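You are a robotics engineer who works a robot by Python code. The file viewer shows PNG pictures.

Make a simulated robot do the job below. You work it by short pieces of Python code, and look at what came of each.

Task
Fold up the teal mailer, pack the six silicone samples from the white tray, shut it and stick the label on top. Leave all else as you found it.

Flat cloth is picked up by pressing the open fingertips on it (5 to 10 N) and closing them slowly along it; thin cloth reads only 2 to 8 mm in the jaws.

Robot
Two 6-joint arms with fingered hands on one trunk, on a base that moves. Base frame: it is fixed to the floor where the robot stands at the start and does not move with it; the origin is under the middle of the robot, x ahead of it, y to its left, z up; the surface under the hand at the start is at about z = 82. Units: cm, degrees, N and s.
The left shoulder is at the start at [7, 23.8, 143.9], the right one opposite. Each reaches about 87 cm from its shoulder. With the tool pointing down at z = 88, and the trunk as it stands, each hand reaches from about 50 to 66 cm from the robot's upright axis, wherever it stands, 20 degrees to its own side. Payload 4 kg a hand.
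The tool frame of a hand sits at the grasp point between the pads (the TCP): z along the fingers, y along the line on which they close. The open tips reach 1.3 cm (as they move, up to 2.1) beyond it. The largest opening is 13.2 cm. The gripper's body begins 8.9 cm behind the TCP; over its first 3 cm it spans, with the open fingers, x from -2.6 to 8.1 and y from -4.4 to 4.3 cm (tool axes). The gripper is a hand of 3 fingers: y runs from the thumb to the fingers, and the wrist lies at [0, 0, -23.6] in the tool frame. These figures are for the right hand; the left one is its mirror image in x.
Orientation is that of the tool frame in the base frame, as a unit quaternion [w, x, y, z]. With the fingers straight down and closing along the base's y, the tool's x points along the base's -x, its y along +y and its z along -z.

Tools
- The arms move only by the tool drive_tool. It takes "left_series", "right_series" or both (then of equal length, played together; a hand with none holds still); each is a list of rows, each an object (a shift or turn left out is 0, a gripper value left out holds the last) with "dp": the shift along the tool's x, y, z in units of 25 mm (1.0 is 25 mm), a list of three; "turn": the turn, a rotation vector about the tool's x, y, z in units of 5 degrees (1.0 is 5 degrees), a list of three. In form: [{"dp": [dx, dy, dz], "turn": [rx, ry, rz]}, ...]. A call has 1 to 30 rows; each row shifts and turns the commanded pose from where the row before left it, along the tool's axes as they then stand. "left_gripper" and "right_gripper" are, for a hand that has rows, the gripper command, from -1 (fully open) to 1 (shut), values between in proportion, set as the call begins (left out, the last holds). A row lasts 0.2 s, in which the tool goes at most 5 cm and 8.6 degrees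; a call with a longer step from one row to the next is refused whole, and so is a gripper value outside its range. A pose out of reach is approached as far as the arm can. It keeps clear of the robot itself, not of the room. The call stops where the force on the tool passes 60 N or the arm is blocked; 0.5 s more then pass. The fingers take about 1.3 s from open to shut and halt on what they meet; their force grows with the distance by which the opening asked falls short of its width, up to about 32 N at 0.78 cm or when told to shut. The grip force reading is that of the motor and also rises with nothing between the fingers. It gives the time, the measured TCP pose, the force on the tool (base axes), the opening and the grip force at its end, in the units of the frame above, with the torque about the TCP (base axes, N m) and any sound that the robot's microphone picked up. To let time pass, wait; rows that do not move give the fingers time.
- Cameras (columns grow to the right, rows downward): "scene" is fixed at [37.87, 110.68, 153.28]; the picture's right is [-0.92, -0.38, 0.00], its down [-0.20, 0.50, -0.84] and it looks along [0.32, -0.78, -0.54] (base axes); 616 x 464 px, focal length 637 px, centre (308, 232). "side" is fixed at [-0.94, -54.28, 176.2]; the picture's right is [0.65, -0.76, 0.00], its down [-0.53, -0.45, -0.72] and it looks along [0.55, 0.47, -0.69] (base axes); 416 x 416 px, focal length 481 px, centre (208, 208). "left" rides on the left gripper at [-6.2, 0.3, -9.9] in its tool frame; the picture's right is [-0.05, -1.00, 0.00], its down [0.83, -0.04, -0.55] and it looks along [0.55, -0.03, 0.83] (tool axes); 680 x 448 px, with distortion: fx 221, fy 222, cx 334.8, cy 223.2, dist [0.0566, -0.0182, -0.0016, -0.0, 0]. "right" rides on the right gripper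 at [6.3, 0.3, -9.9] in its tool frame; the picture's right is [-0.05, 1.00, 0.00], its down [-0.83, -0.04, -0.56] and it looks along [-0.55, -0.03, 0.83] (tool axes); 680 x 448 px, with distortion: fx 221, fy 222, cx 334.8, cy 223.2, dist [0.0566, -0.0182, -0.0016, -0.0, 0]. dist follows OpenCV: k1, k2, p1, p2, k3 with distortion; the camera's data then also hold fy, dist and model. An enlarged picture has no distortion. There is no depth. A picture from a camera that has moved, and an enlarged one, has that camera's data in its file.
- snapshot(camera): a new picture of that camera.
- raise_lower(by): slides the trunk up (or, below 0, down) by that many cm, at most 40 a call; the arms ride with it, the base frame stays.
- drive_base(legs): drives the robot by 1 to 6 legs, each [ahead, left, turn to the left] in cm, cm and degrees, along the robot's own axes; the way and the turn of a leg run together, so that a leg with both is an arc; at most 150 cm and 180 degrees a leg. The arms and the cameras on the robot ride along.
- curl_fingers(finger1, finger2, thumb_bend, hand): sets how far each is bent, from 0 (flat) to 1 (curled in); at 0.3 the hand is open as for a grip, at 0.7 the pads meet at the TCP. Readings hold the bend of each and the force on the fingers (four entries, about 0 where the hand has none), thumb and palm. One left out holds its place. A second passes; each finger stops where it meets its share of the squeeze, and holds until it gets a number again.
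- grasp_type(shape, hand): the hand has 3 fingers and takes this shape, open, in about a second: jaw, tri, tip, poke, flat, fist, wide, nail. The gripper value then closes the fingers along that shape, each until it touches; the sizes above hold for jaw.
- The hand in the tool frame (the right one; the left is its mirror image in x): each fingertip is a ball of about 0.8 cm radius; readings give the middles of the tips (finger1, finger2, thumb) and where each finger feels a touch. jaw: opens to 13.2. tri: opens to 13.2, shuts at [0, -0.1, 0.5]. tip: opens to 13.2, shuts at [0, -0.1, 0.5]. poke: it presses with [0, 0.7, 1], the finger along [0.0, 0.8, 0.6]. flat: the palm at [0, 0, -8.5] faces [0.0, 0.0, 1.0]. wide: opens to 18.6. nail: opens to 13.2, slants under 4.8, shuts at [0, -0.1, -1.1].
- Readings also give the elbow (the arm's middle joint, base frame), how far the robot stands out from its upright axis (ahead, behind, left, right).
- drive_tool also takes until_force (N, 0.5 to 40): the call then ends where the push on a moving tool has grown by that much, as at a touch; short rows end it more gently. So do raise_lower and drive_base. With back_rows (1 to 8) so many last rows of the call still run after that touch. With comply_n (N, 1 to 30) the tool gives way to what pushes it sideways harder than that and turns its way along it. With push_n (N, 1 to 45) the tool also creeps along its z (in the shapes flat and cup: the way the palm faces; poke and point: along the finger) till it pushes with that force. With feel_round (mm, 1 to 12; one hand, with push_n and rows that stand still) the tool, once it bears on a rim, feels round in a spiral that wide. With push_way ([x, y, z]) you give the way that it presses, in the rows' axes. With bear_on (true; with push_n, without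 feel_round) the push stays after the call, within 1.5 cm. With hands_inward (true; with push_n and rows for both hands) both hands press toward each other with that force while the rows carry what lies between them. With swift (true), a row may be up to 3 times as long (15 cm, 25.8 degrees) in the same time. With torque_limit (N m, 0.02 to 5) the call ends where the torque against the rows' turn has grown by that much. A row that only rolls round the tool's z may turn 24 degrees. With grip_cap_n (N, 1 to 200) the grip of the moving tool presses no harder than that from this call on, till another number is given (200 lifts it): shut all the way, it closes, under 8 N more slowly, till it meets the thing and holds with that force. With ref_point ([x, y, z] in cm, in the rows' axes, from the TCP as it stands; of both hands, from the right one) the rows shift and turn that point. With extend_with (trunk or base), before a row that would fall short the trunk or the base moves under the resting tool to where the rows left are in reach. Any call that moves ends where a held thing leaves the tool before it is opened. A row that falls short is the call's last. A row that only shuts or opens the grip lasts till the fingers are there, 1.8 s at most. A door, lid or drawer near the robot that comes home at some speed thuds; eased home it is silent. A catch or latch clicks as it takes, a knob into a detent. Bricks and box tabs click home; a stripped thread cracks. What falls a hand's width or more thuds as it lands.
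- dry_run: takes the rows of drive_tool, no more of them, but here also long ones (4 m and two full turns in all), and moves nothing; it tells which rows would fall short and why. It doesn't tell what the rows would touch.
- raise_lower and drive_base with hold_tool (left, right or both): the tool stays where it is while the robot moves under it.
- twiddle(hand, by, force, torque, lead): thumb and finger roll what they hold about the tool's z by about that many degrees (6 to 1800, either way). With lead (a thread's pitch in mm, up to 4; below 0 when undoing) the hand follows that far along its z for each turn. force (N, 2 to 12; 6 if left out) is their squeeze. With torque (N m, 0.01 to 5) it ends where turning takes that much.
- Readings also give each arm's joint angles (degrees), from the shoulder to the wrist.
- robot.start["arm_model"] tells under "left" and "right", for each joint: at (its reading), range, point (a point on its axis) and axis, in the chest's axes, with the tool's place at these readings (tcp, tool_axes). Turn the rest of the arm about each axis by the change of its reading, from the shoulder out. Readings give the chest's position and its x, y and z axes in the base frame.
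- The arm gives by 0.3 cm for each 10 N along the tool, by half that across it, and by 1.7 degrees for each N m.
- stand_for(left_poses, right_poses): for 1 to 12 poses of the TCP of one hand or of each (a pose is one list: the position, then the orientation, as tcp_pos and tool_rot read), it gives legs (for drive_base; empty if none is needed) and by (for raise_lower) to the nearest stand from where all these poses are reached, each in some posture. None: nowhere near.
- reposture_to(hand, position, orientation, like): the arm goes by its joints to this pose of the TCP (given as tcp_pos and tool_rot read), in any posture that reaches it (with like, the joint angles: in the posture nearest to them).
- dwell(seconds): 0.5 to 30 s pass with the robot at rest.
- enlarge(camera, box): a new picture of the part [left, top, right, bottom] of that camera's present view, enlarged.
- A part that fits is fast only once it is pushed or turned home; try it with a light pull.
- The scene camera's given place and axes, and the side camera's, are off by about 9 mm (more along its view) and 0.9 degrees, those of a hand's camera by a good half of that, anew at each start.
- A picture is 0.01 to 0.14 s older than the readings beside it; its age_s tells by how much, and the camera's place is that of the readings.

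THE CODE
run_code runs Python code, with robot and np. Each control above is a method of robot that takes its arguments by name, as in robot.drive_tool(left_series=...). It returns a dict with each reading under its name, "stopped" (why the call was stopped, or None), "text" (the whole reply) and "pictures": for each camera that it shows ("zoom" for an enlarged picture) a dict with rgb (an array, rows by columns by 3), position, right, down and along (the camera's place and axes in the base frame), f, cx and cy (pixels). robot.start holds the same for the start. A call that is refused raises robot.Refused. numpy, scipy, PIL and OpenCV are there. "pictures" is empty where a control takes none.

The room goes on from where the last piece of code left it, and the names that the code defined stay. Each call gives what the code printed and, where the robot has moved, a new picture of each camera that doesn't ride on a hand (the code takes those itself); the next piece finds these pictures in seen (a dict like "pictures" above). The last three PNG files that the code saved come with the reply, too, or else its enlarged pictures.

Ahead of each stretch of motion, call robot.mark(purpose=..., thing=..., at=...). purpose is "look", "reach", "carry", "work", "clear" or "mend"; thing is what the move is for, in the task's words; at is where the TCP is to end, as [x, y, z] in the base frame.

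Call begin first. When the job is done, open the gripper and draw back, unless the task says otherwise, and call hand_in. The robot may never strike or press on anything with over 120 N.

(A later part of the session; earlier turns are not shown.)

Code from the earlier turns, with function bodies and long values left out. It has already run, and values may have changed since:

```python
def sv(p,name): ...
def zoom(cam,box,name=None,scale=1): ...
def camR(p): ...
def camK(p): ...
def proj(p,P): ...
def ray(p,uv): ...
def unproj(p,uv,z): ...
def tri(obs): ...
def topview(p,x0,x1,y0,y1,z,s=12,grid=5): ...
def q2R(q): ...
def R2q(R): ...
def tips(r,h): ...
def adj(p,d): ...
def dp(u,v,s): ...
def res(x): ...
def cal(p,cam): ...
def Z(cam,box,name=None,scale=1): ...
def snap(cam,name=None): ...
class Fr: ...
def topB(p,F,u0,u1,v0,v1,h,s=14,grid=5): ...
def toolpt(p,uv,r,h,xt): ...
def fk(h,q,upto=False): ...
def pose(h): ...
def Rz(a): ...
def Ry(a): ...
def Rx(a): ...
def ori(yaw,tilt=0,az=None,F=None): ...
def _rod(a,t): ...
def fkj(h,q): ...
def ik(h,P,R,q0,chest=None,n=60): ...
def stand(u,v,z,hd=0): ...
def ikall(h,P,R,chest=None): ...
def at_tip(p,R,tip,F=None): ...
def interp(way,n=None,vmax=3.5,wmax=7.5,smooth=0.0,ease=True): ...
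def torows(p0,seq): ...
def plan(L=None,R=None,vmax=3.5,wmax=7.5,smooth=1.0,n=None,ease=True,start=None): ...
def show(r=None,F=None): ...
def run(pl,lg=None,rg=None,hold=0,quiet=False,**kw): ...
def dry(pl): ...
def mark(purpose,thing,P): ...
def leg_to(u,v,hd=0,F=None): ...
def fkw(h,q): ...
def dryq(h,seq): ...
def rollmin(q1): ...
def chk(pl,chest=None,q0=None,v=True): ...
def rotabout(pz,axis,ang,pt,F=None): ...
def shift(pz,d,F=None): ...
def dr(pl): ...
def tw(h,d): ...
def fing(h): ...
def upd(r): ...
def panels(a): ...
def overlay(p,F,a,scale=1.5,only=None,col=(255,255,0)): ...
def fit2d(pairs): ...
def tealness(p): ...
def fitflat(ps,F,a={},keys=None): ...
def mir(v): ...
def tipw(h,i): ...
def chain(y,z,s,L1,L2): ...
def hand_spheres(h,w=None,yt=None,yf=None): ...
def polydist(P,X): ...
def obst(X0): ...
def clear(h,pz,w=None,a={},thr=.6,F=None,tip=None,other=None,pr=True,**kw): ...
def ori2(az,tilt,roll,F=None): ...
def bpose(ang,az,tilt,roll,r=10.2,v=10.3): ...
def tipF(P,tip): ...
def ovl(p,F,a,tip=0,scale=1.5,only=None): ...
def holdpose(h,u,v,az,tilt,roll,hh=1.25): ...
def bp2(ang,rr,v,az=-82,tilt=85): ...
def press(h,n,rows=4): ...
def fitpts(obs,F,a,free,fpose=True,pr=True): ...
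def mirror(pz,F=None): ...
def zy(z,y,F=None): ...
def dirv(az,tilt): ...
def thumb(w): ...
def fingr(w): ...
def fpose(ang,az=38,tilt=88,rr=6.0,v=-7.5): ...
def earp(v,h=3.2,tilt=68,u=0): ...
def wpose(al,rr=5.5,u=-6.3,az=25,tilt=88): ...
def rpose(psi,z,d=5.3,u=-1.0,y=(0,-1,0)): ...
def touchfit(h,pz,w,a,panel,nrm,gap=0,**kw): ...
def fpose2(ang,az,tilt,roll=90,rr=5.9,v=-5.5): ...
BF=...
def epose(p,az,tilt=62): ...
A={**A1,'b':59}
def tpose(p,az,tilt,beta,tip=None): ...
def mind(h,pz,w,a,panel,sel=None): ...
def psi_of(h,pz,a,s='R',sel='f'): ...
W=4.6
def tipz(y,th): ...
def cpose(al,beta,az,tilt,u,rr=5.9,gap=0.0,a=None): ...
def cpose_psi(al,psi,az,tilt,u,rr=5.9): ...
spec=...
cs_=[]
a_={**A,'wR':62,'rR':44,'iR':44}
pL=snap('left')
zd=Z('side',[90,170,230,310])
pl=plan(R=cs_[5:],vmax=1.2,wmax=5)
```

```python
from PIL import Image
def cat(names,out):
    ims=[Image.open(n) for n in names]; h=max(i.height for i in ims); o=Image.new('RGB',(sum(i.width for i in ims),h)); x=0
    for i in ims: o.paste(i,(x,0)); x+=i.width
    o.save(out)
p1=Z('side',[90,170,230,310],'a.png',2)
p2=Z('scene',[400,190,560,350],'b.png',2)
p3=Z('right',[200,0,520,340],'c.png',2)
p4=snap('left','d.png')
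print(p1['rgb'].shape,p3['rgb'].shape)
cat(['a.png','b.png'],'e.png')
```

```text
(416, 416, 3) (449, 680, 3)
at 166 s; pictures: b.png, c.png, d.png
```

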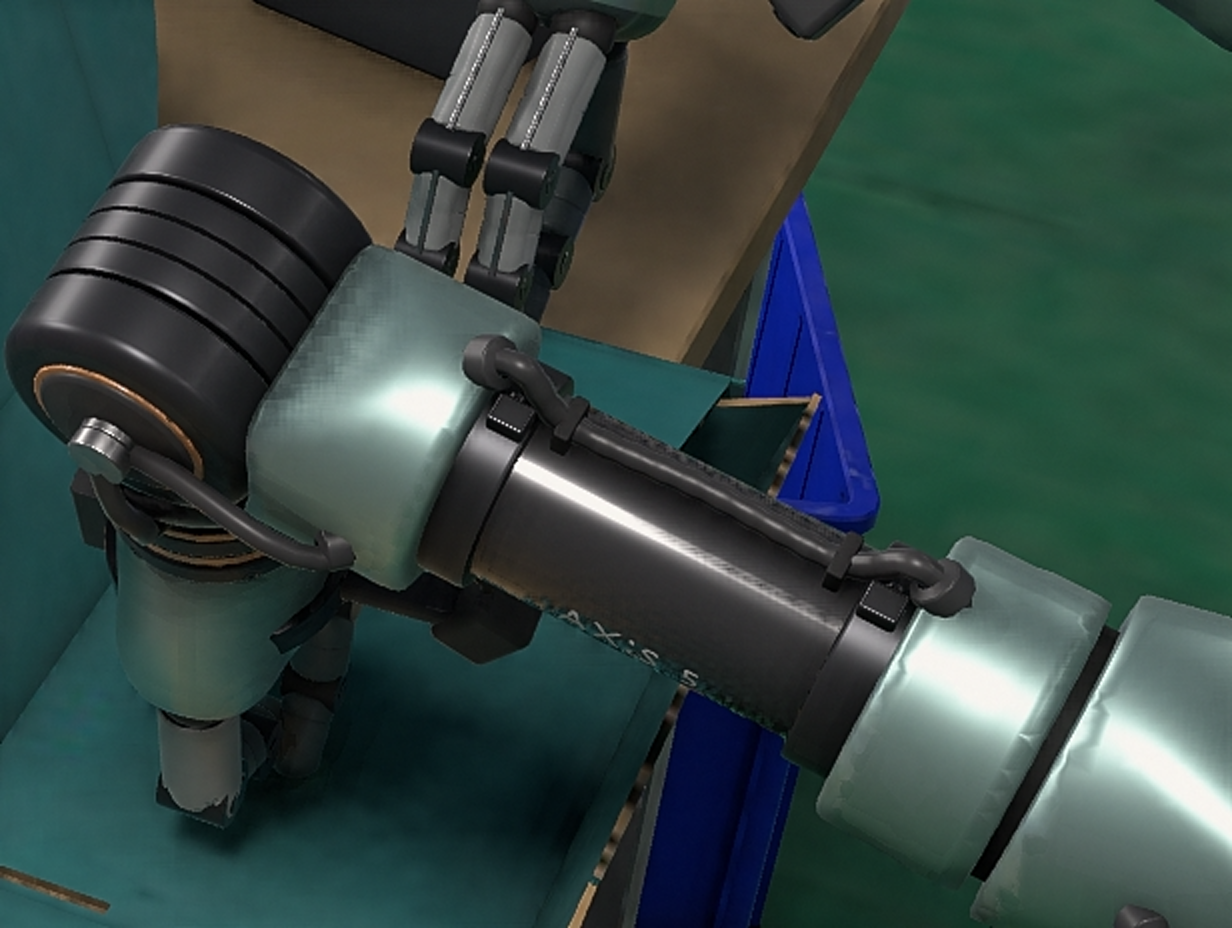

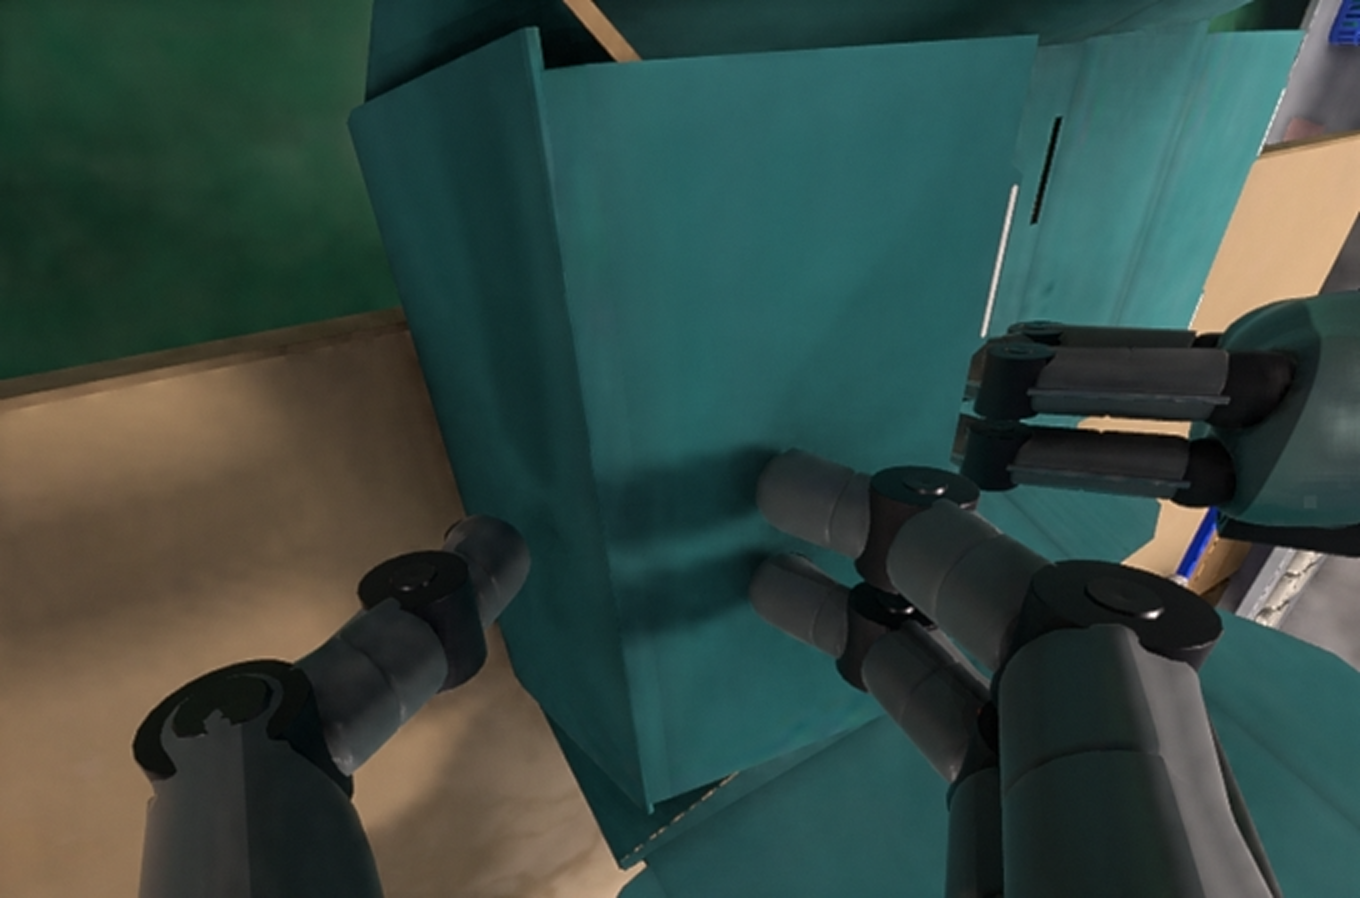

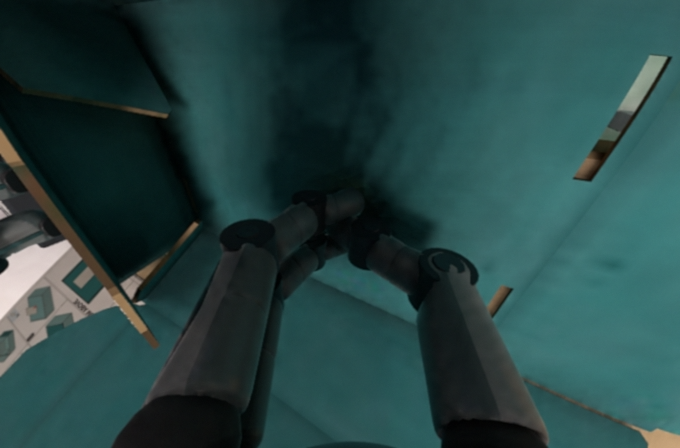

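```python
p5=Z('left',[0,0,260,380],'a.png',2)
a={**A,'wR':88,'rR':45,'iR':40,'f':78,'b':78,'feR':100,'beR':100}
sv(ovl(p5,BF,a,scale=2),'b.png')
sv(ovl(p1,BF,a,scale=2.5),'c.png')
```

```text
at 166 s; pictures: a.png, b.png, c.png
```

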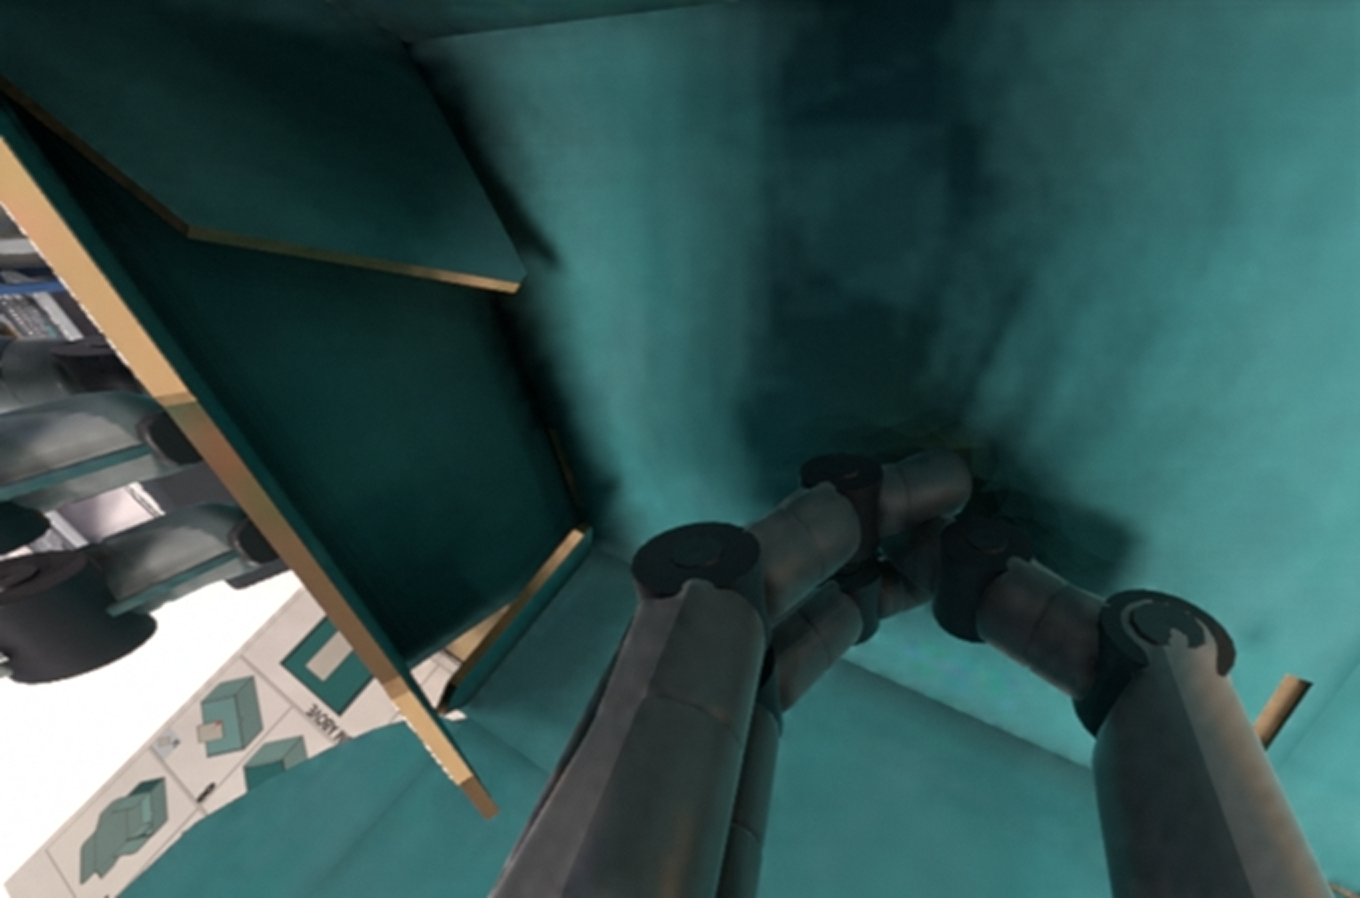

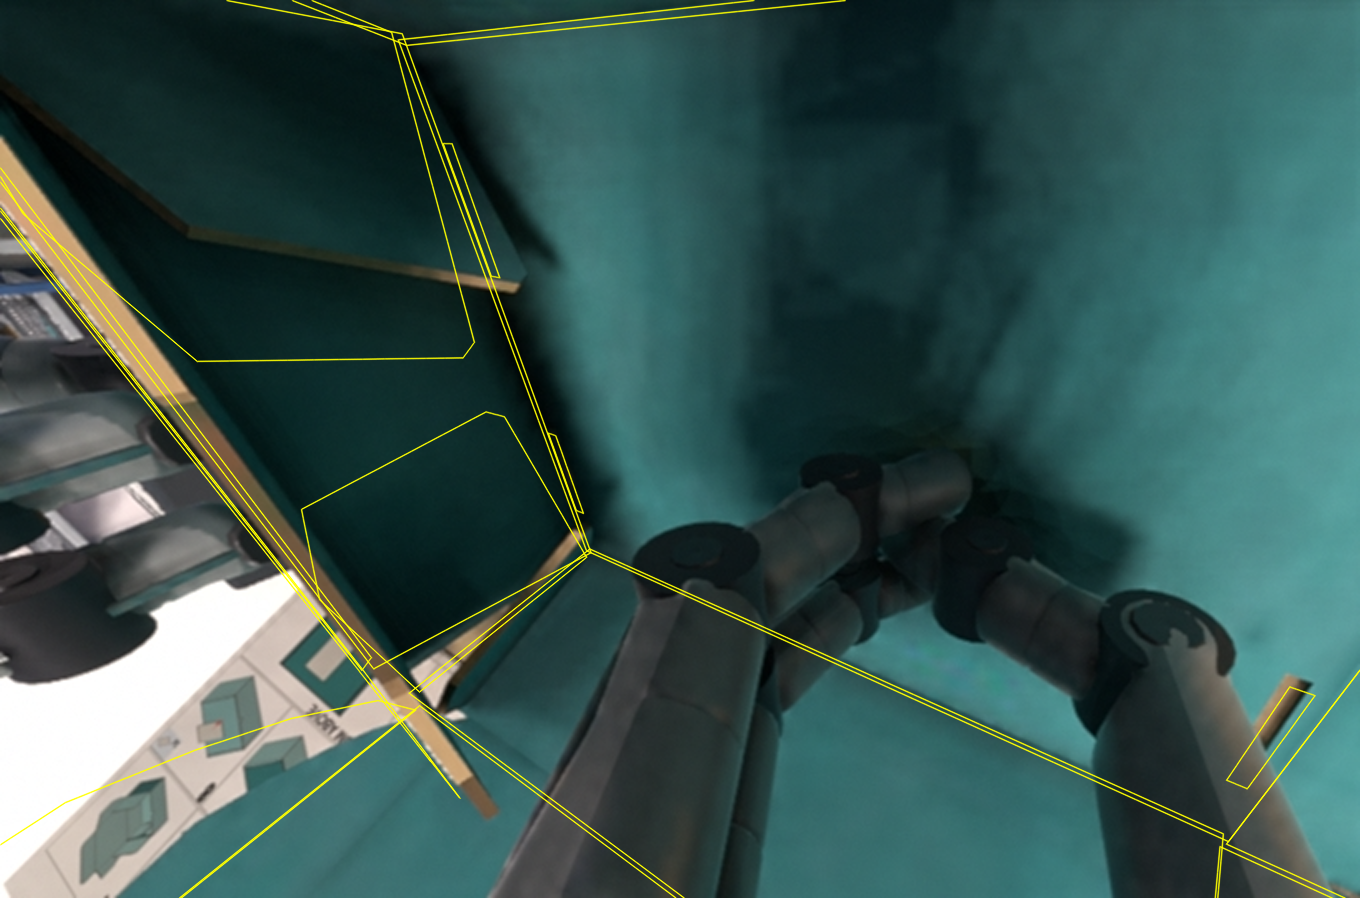

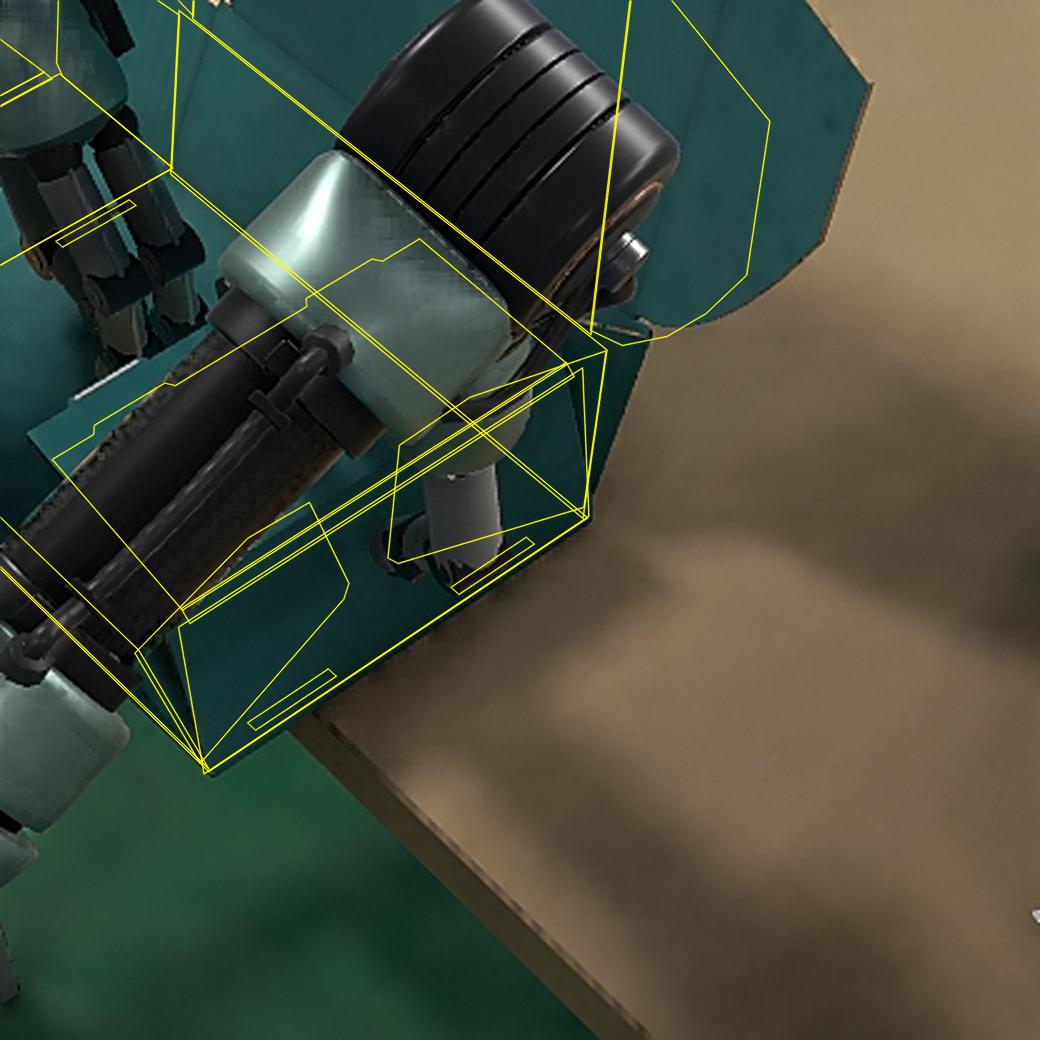

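```python
a0={**A,'wR':90,'rR':45,'iR':40,'f':72,'b':66,'feR':115,'beR':130}
obs=[(p3,2,'wR',1,530,28),(p3,2,'wR',2,650,812),(p3,2,'iR',1,1037,37),(p3,2,'wR',0,350,120),(p3,2,'iR',0,545,68),(p3,2,'b',1,622,862),
     (p5,2,'feR',3,187,231),(p5,2,'feR',2,517,288),(p5,2,'iR',10,490,815),(p5,2,'base',0,412,43),(p2,2,'f',1,818,398),(p5,2,'beR',2,583,531),(p5,2,'beR',3,447,690)]
for i,(p,s,n,k,u,v) in enumerate(obs):
    if n in('b','f') : print(n,panels(a0)[n][:, :].round(1).tolist())
P=panels(a0)
obs[5]=(p3,2,'b',1,622,862)
G,aa=fitpts(obs,BF,a0,['wR','rR','iR','f','b','feR','beR'])
sv(ovl(p5,G,aa,scale=2),'a.png'); sv(ovl(p3,G,aa,scale=2),'b.png')
for c in cs_: print((BF.R.T@c[1])[:,2].round(2),(BF.R.T@c[1])[:,1].round(2))
```

```text
b [[8.1, -12.3, 0.2], [11.1, -12.3, 7.0], [11.1, 12.3, 7.0], [8.1, 12.3, 0.2]]
f [[-8.1, -12.3, 0.2], [-10.4, -12.3, 7.3], [-10.4, -1.1, 7.3], [-10.0, 0.0, 6.3], [-10.4, 1.1, 7.3], [-10.4, 12.3, 7.3], [-8.1, 12.3, 0.2]]
centre [-15.76  -0.51] dth 2.11 {'wR': 98.4, 'rR': -0.1, 'iR': 75.5, 'f': 73.7, 'b': 64.2, 'feR': 133.8, 'beR': 135.4} res [ -0.   3.   6.   2. -28.   0.   2.  -5.   3.  -1.   2.   7.  -1.   1.   1.  -1.  -3.   2. -17.  -3.  -0.  -7.  -3.   2.   2.  -6.]
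[ 0.83  0.48 -0.28] [ 0.52 -0.49  0.7 ]
[ 0.83  0.48 -0.29] [ 0.5  -0.4   0.77]
[ 0.8   0.48 -0.36] [ 0.5  -0.22  0.84]
[ 0.7   0.51 -0.5 ] [ 0.59 -0.02  0.81]
[ 0.49  0.54 -0.68] [0.78 0.09 0.63]
[ 0.22  0.54 -0.81] [0.59 0.59 0.56]
[ 0.02  0.45 -0.89] [0.06 0.89 0.45]
at 166 s; pictures: a.png, b.png
```

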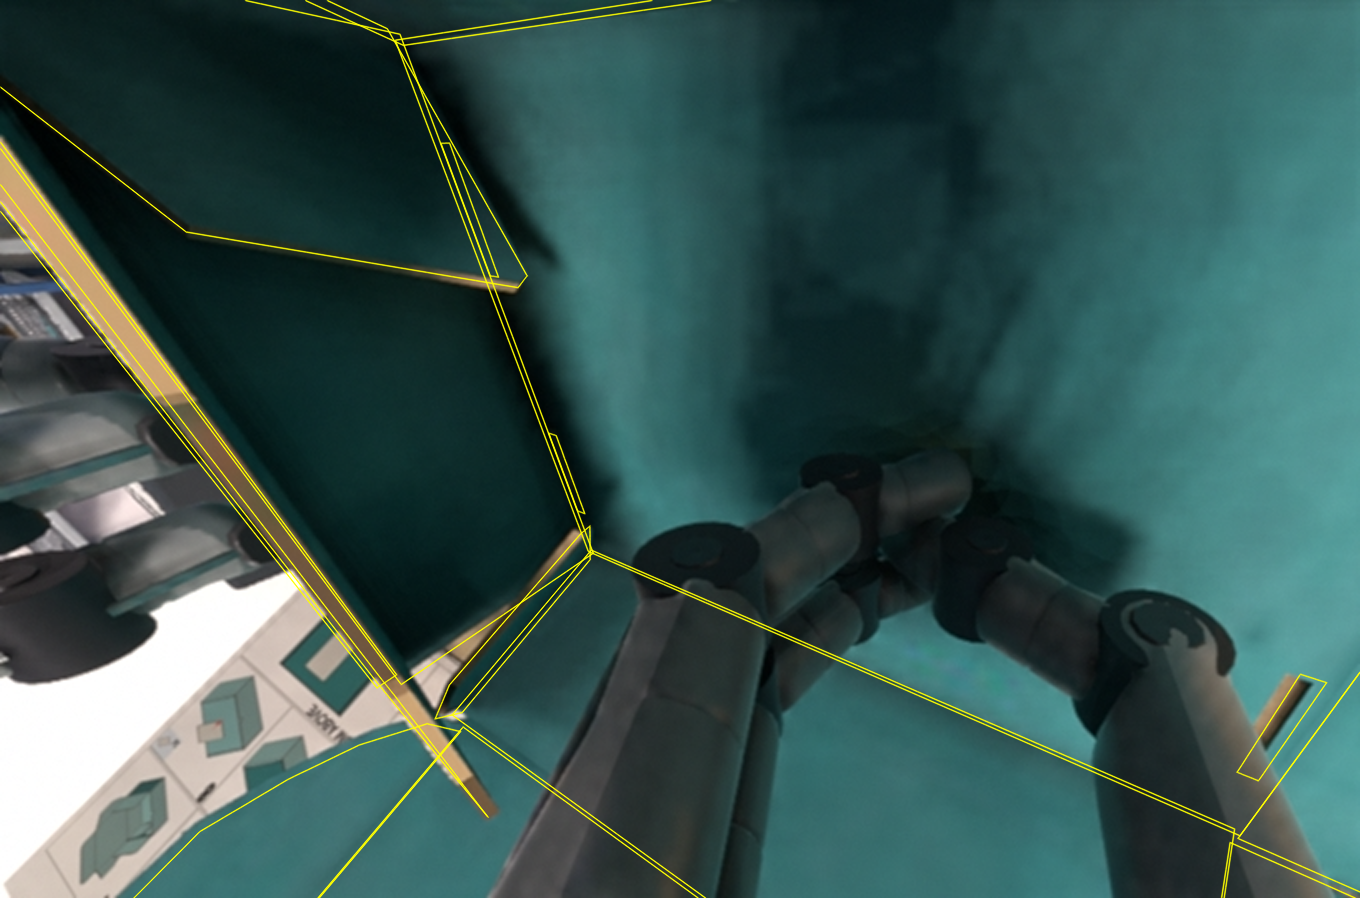

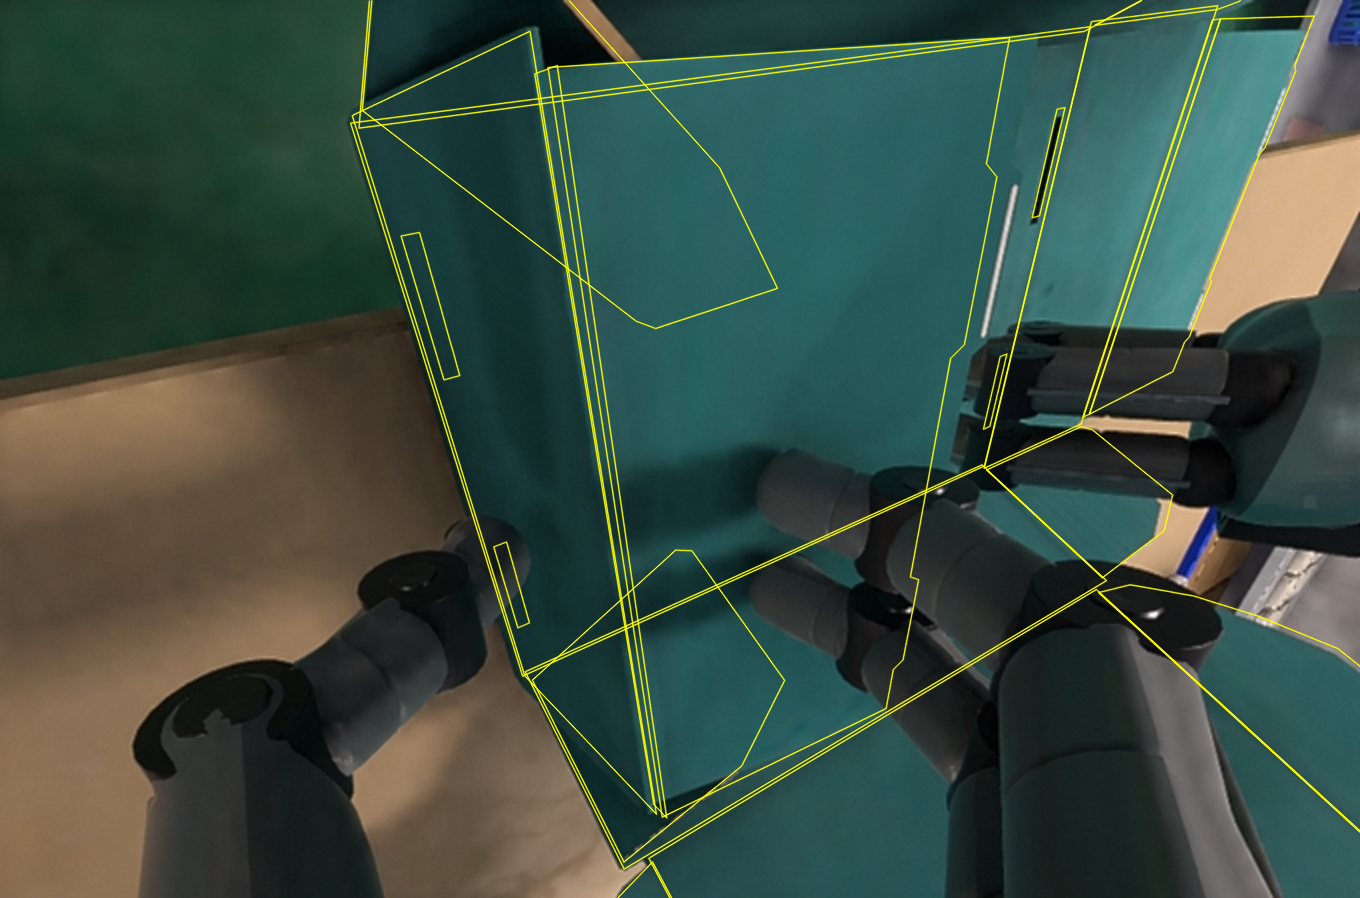

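```python
obs2=[o for o in obs if not(o[2]=='iR' and o[3]==0)]
G,aa=fitpts(obs2,BF,{**a0,'rR':70,'iR':5,'wR':96},['wR','rR','iR','f','b','feR','beR'])
Z('right',[245,0,305,45],'a.png',1)
from scipy.optimize import minimize
rad=np.radians
def wingpts(al,ps):
    o=np.array([-12.45,.12]); h=o+7.6*np.array([-np.cos(al),np.sin(al)]); return o,h,np.array([-np.cos(al),np.sin(al)]),np.array([-np.cos(al+ps),np.sin(al+ps)])
ES=np.array([(t,7.31-t*.0743) for t in np.linspace(.3,5.25,14)]+[(5.25+k*2.53,6.92-k*1.24) for k in(.33,.66,1)]+[(7.78,s) for s in(5,4,3,2,.75)])
def earpts(b,ph):
    t,s=ES.T; u=8.15+s*np.cos(b)-t*np.sin(ph)*np.sin(b); h=.12+s*np.sin(b)+t*np.sin(ph)*np.cos(b); v=-12.25-t*np.cos(ph)
    X=np.c_[u,v,h]; k=np.argmax(u<7.88)
    if u[k]<7.88 and k>0: w=(u[k-1]-7.88)/(u[k-1]-u[k]); X[:k]=X[k-1]*(1-w)+X[k]*w
    elif u[k]>=7.88: X[:,1]=0; X[:,2]=0
    return X
def contacts(q,fg,th):
    al,ps,b,pb,f,pf_=q; o,h,d1,d2=wingpts(al,ps); n1=np.array([d1[1],-d1[0]]); n2=np.array([d2[1],-d2[0]])
    g=[];s=[]
    e=fg-h; a=e@d2; g.append([-(e@n2)-.93 if a>0 else np.linalg.norm(e)-.93]); s.append([[a,0]])
    e=th-o; g.append([-(e@n1)-.98]); s.append([[e@d1,0]])
    for bb,pp in((b,pb),(f,pf_)):
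        X=earpts(bb,pp); e=X[:,1:]-h
        g.append(np.where(e@d2<8,e@n2-.125,1)); s.append(np.c_[e@d2,X[:,0]])
        g.append(e@n1-.2); s.append(np.c_[e@d1,X[:,0]])
    return np.concatenate(g),np.concatenate([np.array(x,float) for x in s])
TY=np.array([14,14,21,6,21,6.]); SB=rad(64)
def sim(path,q,rest,mu=.37,TY=TY,pr=4,log=True):
    q=rad(np.array(q,float)); rest=rad(np.array(rest,float)); K=TY/SB; kc=40.; out=[]
    g,s=contacts(q,*path[0]); N=kc*np.maximum(-g,0)
    for k,(fg,th) in enumerate(path):
        s0=s.copy(); q0=q.copy()
        for it in range(3):
            def E(x):
                g,s=contacts(x,fg,th); d=np.abs(x-rest); e=np.where(d<SB,.5*K*d*d,TY*(d-SB/2)).sum()+6*np.sin(x[2])+.7*np.sin(x[4])
                e+=.5*kc*(np.minimum(g,0)**2).sum()+mu*(N*np.sqrt(((s-s0)**2).sum(1)+1e-4)).sum()+2000*(np.maximum(x-rad([135,200,93,135,93,135]),0)**2).sum()+2*((x-q0)**2).sum()
                return e
            q=minimize(E,q,method='BFGS',options={'maxiter':40,'gtol':1e-2}).x
            g,s=contacts(q,fg,th); N=.4*N+.6*kc*np.maximum(-g,0)
        rest=np.clip(rest,q-SB,q+SB); out.append(np.r_[np.degrees(q),N[:2]])
        if log and (k%pr==0 or k==len(path)-1): print(k,fg.round(1),np.round(out[-1]).astype(int),'gam',round(np.degrees(q[0]+q[1])-180),'d',s[0,0].round(1))
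    return np.array(out),np.degrees(rest)
def fpos(al,ps,d,pen=0):
    o,h,d1,d2=wingpts(rad(al),rad(ps)); return h+d*d2-(.93-pen)*np.array([d2[1],-d2[0]])
def tpos(al,fg,L=6.27):
    o,h,d1,d2=wingpts(rad(al),0); c=o-.98*np.array([d1[1],-d1[0]]); e=fg-c; a=e@d1; return c+d1*(a-np.sqrt(max(L*L-(e@e-a*a),0)))
def mkpath(W_,n=6):
    P=[]
    for a,b in zip(W_[:-1],W_[1:]):
        for t in np.linspace(0,1,n,endpoint=False):
            x=np.array(a)*(1-t)+np.array(b)*t; fg=fpos(*x); P.append((fg,tpos(x[0],fg)))
    fg=fpos(*W_[-1]); return P+[(fg,tpos(W_[-1][0],fg))]
import time; t0=time.time()
Wp=[(96,76,3.4),(85,72,3.2),(72,68,3.0),(68,70,3),(70,90,3),(72,106,3),(81,102,3),(89,100,3),(89,130,3)]
o,_=sim(mkpath(Wp),[96,76,64,134,73,134],[34,48,70,71,70,71],pr=3); print(time.time()-t0)
```

```text
centre [-15.7  -0.5] dth 1.75 {'wR': 98.0, 'rR': 70.4, 'iR': 1.1, 'f': 73.5, 'b': 64.4, 'feR': 133.8, 'beR': 135.4} res [  0.   1.   3.   3.  -3.  -1.   5.  -6.   0.   7.  -1.   0.   1.  -0.  -0.  13. -16.  -4.   0.  -5.  -2.   2.   2.  -6.]
0 [-8.4  9.1] [ 96  75  63 132  72 127   4   1] gam -9 d 3.5
3 [-9.5  9.5] [ 89  74  59 118  68 114   3   3] gam -16 d 3.5
6 [-10.5   9.8] [ 84  72  57 107  68 102   3   3] gam -24 d 3.3
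9 [-11.8  10. ] [78 70 61 94 69 89  2  2] gam -32 d 3.2
12 [-13.1  10. ] [72 68 62 84 69 82  2  1] gam -40 d 3.1
15 [-13.4   9.9] [70 68 63 83 69 81  2  0] gam -42 d 3.0
18 [-13.7   9.9] [68 69 63 81 69 80  2  0] gam -43 d 3.0
21 [-13.1   9.6] [69 78 65 85 69 81  3  0] gam -33 d 3.0
24 [-12.5   9.2] [71 86 67 93 72 88  7  0] gam -24 d 3.0
27 [-12.2   8.8] [ 72  92  71 101  76  94  11   0] gam -16 d 3.0
30 [-11.8   8.4] [ 73  99  77 110  81  98  15   0] gam -9 d 3.0
33 [-11.2   8.4] [ 77  98  79 117  82 105  11   0] gam -4 d 3.0
36 [-10.6   8.4] [ 82  98  82 124  84 107   8   0] gam -1 d 3.0
39 [-10.    8.3] [ 85  97  84 128  84  95   7   0] gam 3 d 3.0
42 [-9.5  8.2] [ 89  98  86 113  84  90   5   0] gam 7 d 3.0
45 [-9.5  7.3] [ 89 112  85  90  84  90   6   0] gam 21 d 3.0
48 [-9.7  6.6] [ 90 127  85  90  85  90   8   0] gam 37 d 2.9
6.315736770629883
at 166 s; pictures: a.png
```

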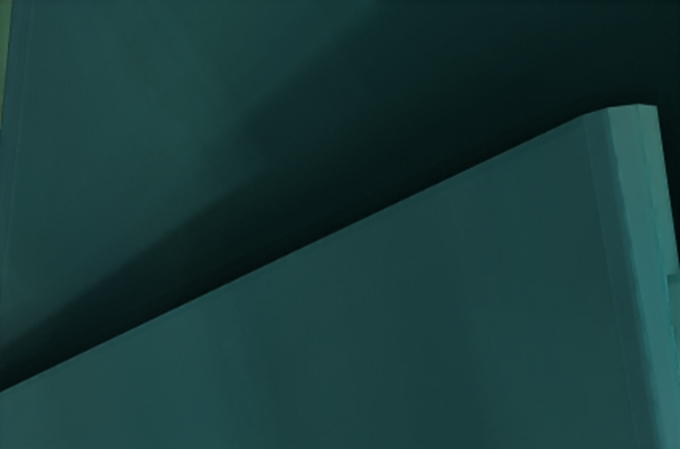

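```python
for ap in(45,52,58,64):
  for mu in(.3,.45):
    g1=-np.degrees(np.arctan2(7.55-(.12+7.6*np.sin(rad(ap))),7.6*np.cos(rad(ap))+.2))+3
    Wp=[(ap,75,3),(ap,180-ap+g1-15,3),(ap,180-ap+g1,3),(72,108,3),(81,102,3),(89,100,3),(89,130,3)]
    o,_=sim(mkpath(Wp),[ap,75,62,71,68,71],[34,48,70,71,70,71],mu=mu,log=False)
    print(ap,mu,'g1',round(g1)); print(o[[6,12,15,18,21,24,27,30,33,36]].round().astype(int).T)
```

```text
45 0.3 g1 -17
[[ 69  75  88  99 101 104 108 112 118 101]
 [ 50  45  45  43  46  47  41  35  20  26]
 [ 59  60  61  64  66  68  68  56  52  56]
 [ 77  81  96 114 121 127 134 132 134 124]
 [ 67  67  69  71  72  73  70  61  54  64]
 [ 80  83  94 114 122 130 135 135 135 135]
 [  3   2   2   5   6   6   7   6   6   0]
 [  0   0   0   0   0   0   0   0   0   0]]
45 0.45 g1 -17
[[ 69  75  88  99 101 104 106 106 104 102]
 [ 50  44  45  43  46  47  49  55  66  73]
 [ 59  60  60  63  65  67  69  70  72  74]
 [ 77  81  96 115 121 128 133 135 135 135]
 [ 67  67  68  70  71  73  74  74  76  77]
 [ 79  83  94 114 122 130 135 135 135 135]
 [  4   2   2   4   5   6  11  21  51  80]
 [  0   0   0   0   0   0   0   0   0   0]]
52 0.3 g1 -13
[[ 74  82  91  99 101 104 108 112 118 100]
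 [ 54  44  44  43  46  47  41  35  20  25]
 [ 62  62  63  65  66  68  68  56  52  58]
 [ 81  87 100 114 121 128 134 132 134 117]
 [ 67  67  69  71  72  73  70  61  54  65]
 [ 82  86  98 114 122 130 135 135 135 135]
 [  4   2   3   5   6   7   7   6   6   0]
 [  0   0   0   0   0   0   0   0   0   0]]
52 0.45 g1 -13
[[ 56  56  66  76  80  84  88  91  90  90]
 [ 94 104 103 102  99  96  95  95 113 127]
 [ 67  73  75  80  81  82  84  86  90  85]
 [ 83  98 114 127 127 127 131 134 104  90]
 [ 72  78  79  83  83  84  84  84  85  85]
 [ 78  90 105 116 112 107 101  94  90  90]
 [  7  20  14  10   9   8   8   8   5   7]
 [  0   0   0   0   0   0   0   0   0   0]]
58 0.3 g1 -10
[[ 61  62  68  75  79  84  87  90  90  90]
 [ 90 104 104 102 101  98  98  98 112 127]
 [ 67  77  80  83  85  84  84  84  84  84]
 [ 86 103 114 115  99  89  89  90  90  90]
 [ 72  82  83  85  85  84  84  84  84  84]
 [ 81  92 102  99  91  89  89  90  90  90]
 [  7  14  11   9   6   5   4   4   6   8]
 [  0   0   0   0   0   0   0   0   0   0]]
58 0.45 g1 -10
[[ 61  61  68  75  79  83  87  91  90  90]
 [ 91 101 101 101  99  97  96  95 113 127]
 [ 67  73  75  78  81  82  84  86  88  85]
 [ 85  99 111 123 128 128 132 135  98  90]
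 [ 72  78  79  81  83  83  84  84  84  85]
 [ 81  91 102 113 116 111 106  96  90  90]
 [  8  20  16  13   9   8   8   8   5   7]
 [  0   0   0   0   0   0   0   0   0   0]]
64 0.3 g1 -7
[[ 71  71  75  78  82  87  90  90  90  90]
 [ 83 100 100 100  99  96  96  98 112 127]
 [ 66  78  80  82  85  84  83  83  84  84]
 [ 91 106 112 118 102  89  90  90  90  90]
 [ 72  82  83  84  84  84  83  83  84  84]
 [ 86  93  98  98  89  89  90  90  90  90]
 [  7  14  13  12   7   5   4   4   6   8]
 [  0   0   0   0   0   0   0   0   0   0]]
64 0.45 g1 -7
[[ 70  71  75  79  83  87  91  94  94  93]
 [ 83  94  94  94  94  93  91  90  92  95]
 [ 66  71  72  74  77  80  82  84  84  84]
 [ 90 101 109 116 124 131 135 135 135 134]
 [ 71  76  77  78  80  82  83  84  84  85]
 [ 85  94 100 107 113 119 119 115 115 114]
 [  9  23  22  20  15  10  10  12  40  69]
 [  0   0   0   0   0   0   0   0   0   0]]
at 166 s; pictures: none, as the robot has not moved
```

```python
import linecache
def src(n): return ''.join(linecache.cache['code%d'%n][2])
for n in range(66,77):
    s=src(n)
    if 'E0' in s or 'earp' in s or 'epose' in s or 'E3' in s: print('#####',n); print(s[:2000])
```

```text
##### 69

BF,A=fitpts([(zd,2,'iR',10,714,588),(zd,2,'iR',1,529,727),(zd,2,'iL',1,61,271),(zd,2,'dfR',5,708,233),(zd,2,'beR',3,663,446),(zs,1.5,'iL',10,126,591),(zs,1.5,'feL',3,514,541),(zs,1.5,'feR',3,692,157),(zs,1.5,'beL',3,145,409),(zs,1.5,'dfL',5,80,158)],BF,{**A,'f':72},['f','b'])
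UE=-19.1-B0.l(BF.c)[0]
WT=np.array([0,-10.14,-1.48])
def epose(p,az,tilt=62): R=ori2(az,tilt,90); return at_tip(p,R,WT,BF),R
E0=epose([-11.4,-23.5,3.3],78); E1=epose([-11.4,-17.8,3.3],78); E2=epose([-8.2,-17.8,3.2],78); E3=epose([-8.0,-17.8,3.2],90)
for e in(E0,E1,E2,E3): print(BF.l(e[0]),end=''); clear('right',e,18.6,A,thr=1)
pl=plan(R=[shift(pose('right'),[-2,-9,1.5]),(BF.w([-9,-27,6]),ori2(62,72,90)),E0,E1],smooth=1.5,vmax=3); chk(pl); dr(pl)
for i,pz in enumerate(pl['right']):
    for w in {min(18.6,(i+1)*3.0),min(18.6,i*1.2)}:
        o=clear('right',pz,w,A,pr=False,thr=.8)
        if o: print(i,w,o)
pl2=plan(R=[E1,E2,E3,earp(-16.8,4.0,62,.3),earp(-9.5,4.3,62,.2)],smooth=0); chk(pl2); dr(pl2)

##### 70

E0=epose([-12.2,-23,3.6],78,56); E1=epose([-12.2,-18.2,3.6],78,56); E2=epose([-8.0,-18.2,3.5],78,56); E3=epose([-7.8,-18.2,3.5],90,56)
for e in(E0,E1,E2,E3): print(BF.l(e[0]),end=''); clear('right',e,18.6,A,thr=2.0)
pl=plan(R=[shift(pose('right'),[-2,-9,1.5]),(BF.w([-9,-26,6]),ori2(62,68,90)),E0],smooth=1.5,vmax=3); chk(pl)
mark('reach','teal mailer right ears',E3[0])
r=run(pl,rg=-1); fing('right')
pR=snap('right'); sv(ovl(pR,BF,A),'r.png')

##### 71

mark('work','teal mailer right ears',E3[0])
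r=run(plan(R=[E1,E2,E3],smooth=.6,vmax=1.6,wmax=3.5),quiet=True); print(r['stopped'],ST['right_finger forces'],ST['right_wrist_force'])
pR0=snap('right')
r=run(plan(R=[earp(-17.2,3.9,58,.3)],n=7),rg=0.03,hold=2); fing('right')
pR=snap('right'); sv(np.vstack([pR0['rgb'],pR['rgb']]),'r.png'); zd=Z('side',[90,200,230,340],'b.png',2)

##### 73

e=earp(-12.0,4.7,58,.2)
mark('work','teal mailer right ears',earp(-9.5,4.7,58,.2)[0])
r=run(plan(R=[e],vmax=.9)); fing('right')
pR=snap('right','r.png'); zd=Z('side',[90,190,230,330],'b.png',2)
at 166 s; pictures: none, as the robot has not moved
```

```python
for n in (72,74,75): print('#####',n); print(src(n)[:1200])
print(G.c-BF.c,G.th-BF.th)
p1=Z('side',[20,120,240,340]); p2=Z('scene',[280,230,540,460])
A.update({'f':73.5,'b':64.4,'feR':134,'beR':135,'wR':98,'rR':70,'iR':1})
sv(ovl(p1,BF,A,scale=2.5),'a.png'); sv(ovl(p2,BF,A,scale=2),'b.png')
```

```text
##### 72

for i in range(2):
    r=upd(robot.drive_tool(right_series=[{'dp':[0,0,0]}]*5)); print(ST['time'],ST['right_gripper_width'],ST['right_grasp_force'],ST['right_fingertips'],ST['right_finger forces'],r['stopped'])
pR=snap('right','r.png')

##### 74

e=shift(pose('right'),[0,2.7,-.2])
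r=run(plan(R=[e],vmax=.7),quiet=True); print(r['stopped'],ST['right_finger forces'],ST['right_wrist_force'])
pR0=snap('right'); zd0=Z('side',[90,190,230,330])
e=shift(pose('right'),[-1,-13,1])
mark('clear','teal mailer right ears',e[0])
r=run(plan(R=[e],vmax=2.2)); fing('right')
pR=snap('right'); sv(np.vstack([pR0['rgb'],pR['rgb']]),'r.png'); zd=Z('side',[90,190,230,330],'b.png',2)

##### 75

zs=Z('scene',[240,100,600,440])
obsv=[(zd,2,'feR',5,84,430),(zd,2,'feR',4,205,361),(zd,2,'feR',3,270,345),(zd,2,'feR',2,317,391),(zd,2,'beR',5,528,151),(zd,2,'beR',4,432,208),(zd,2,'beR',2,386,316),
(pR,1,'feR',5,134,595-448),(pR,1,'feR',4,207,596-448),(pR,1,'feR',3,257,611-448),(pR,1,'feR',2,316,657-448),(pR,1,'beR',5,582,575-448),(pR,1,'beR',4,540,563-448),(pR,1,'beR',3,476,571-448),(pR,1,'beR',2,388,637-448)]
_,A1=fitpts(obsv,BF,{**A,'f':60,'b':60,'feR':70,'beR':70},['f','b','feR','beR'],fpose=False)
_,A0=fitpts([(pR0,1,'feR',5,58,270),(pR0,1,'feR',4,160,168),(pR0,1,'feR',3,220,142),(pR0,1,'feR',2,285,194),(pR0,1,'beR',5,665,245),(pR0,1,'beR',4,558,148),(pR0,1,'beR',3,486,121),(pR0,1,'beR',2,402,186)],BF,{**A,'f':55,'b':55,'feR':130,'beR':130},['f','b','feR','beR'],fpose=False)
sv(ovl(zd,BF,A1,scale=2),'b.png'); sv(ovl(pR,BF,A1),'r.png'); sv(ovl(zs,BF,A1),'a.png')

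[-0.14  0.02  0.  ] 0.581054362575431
at 166 s; pictures: a.png, b.png
```

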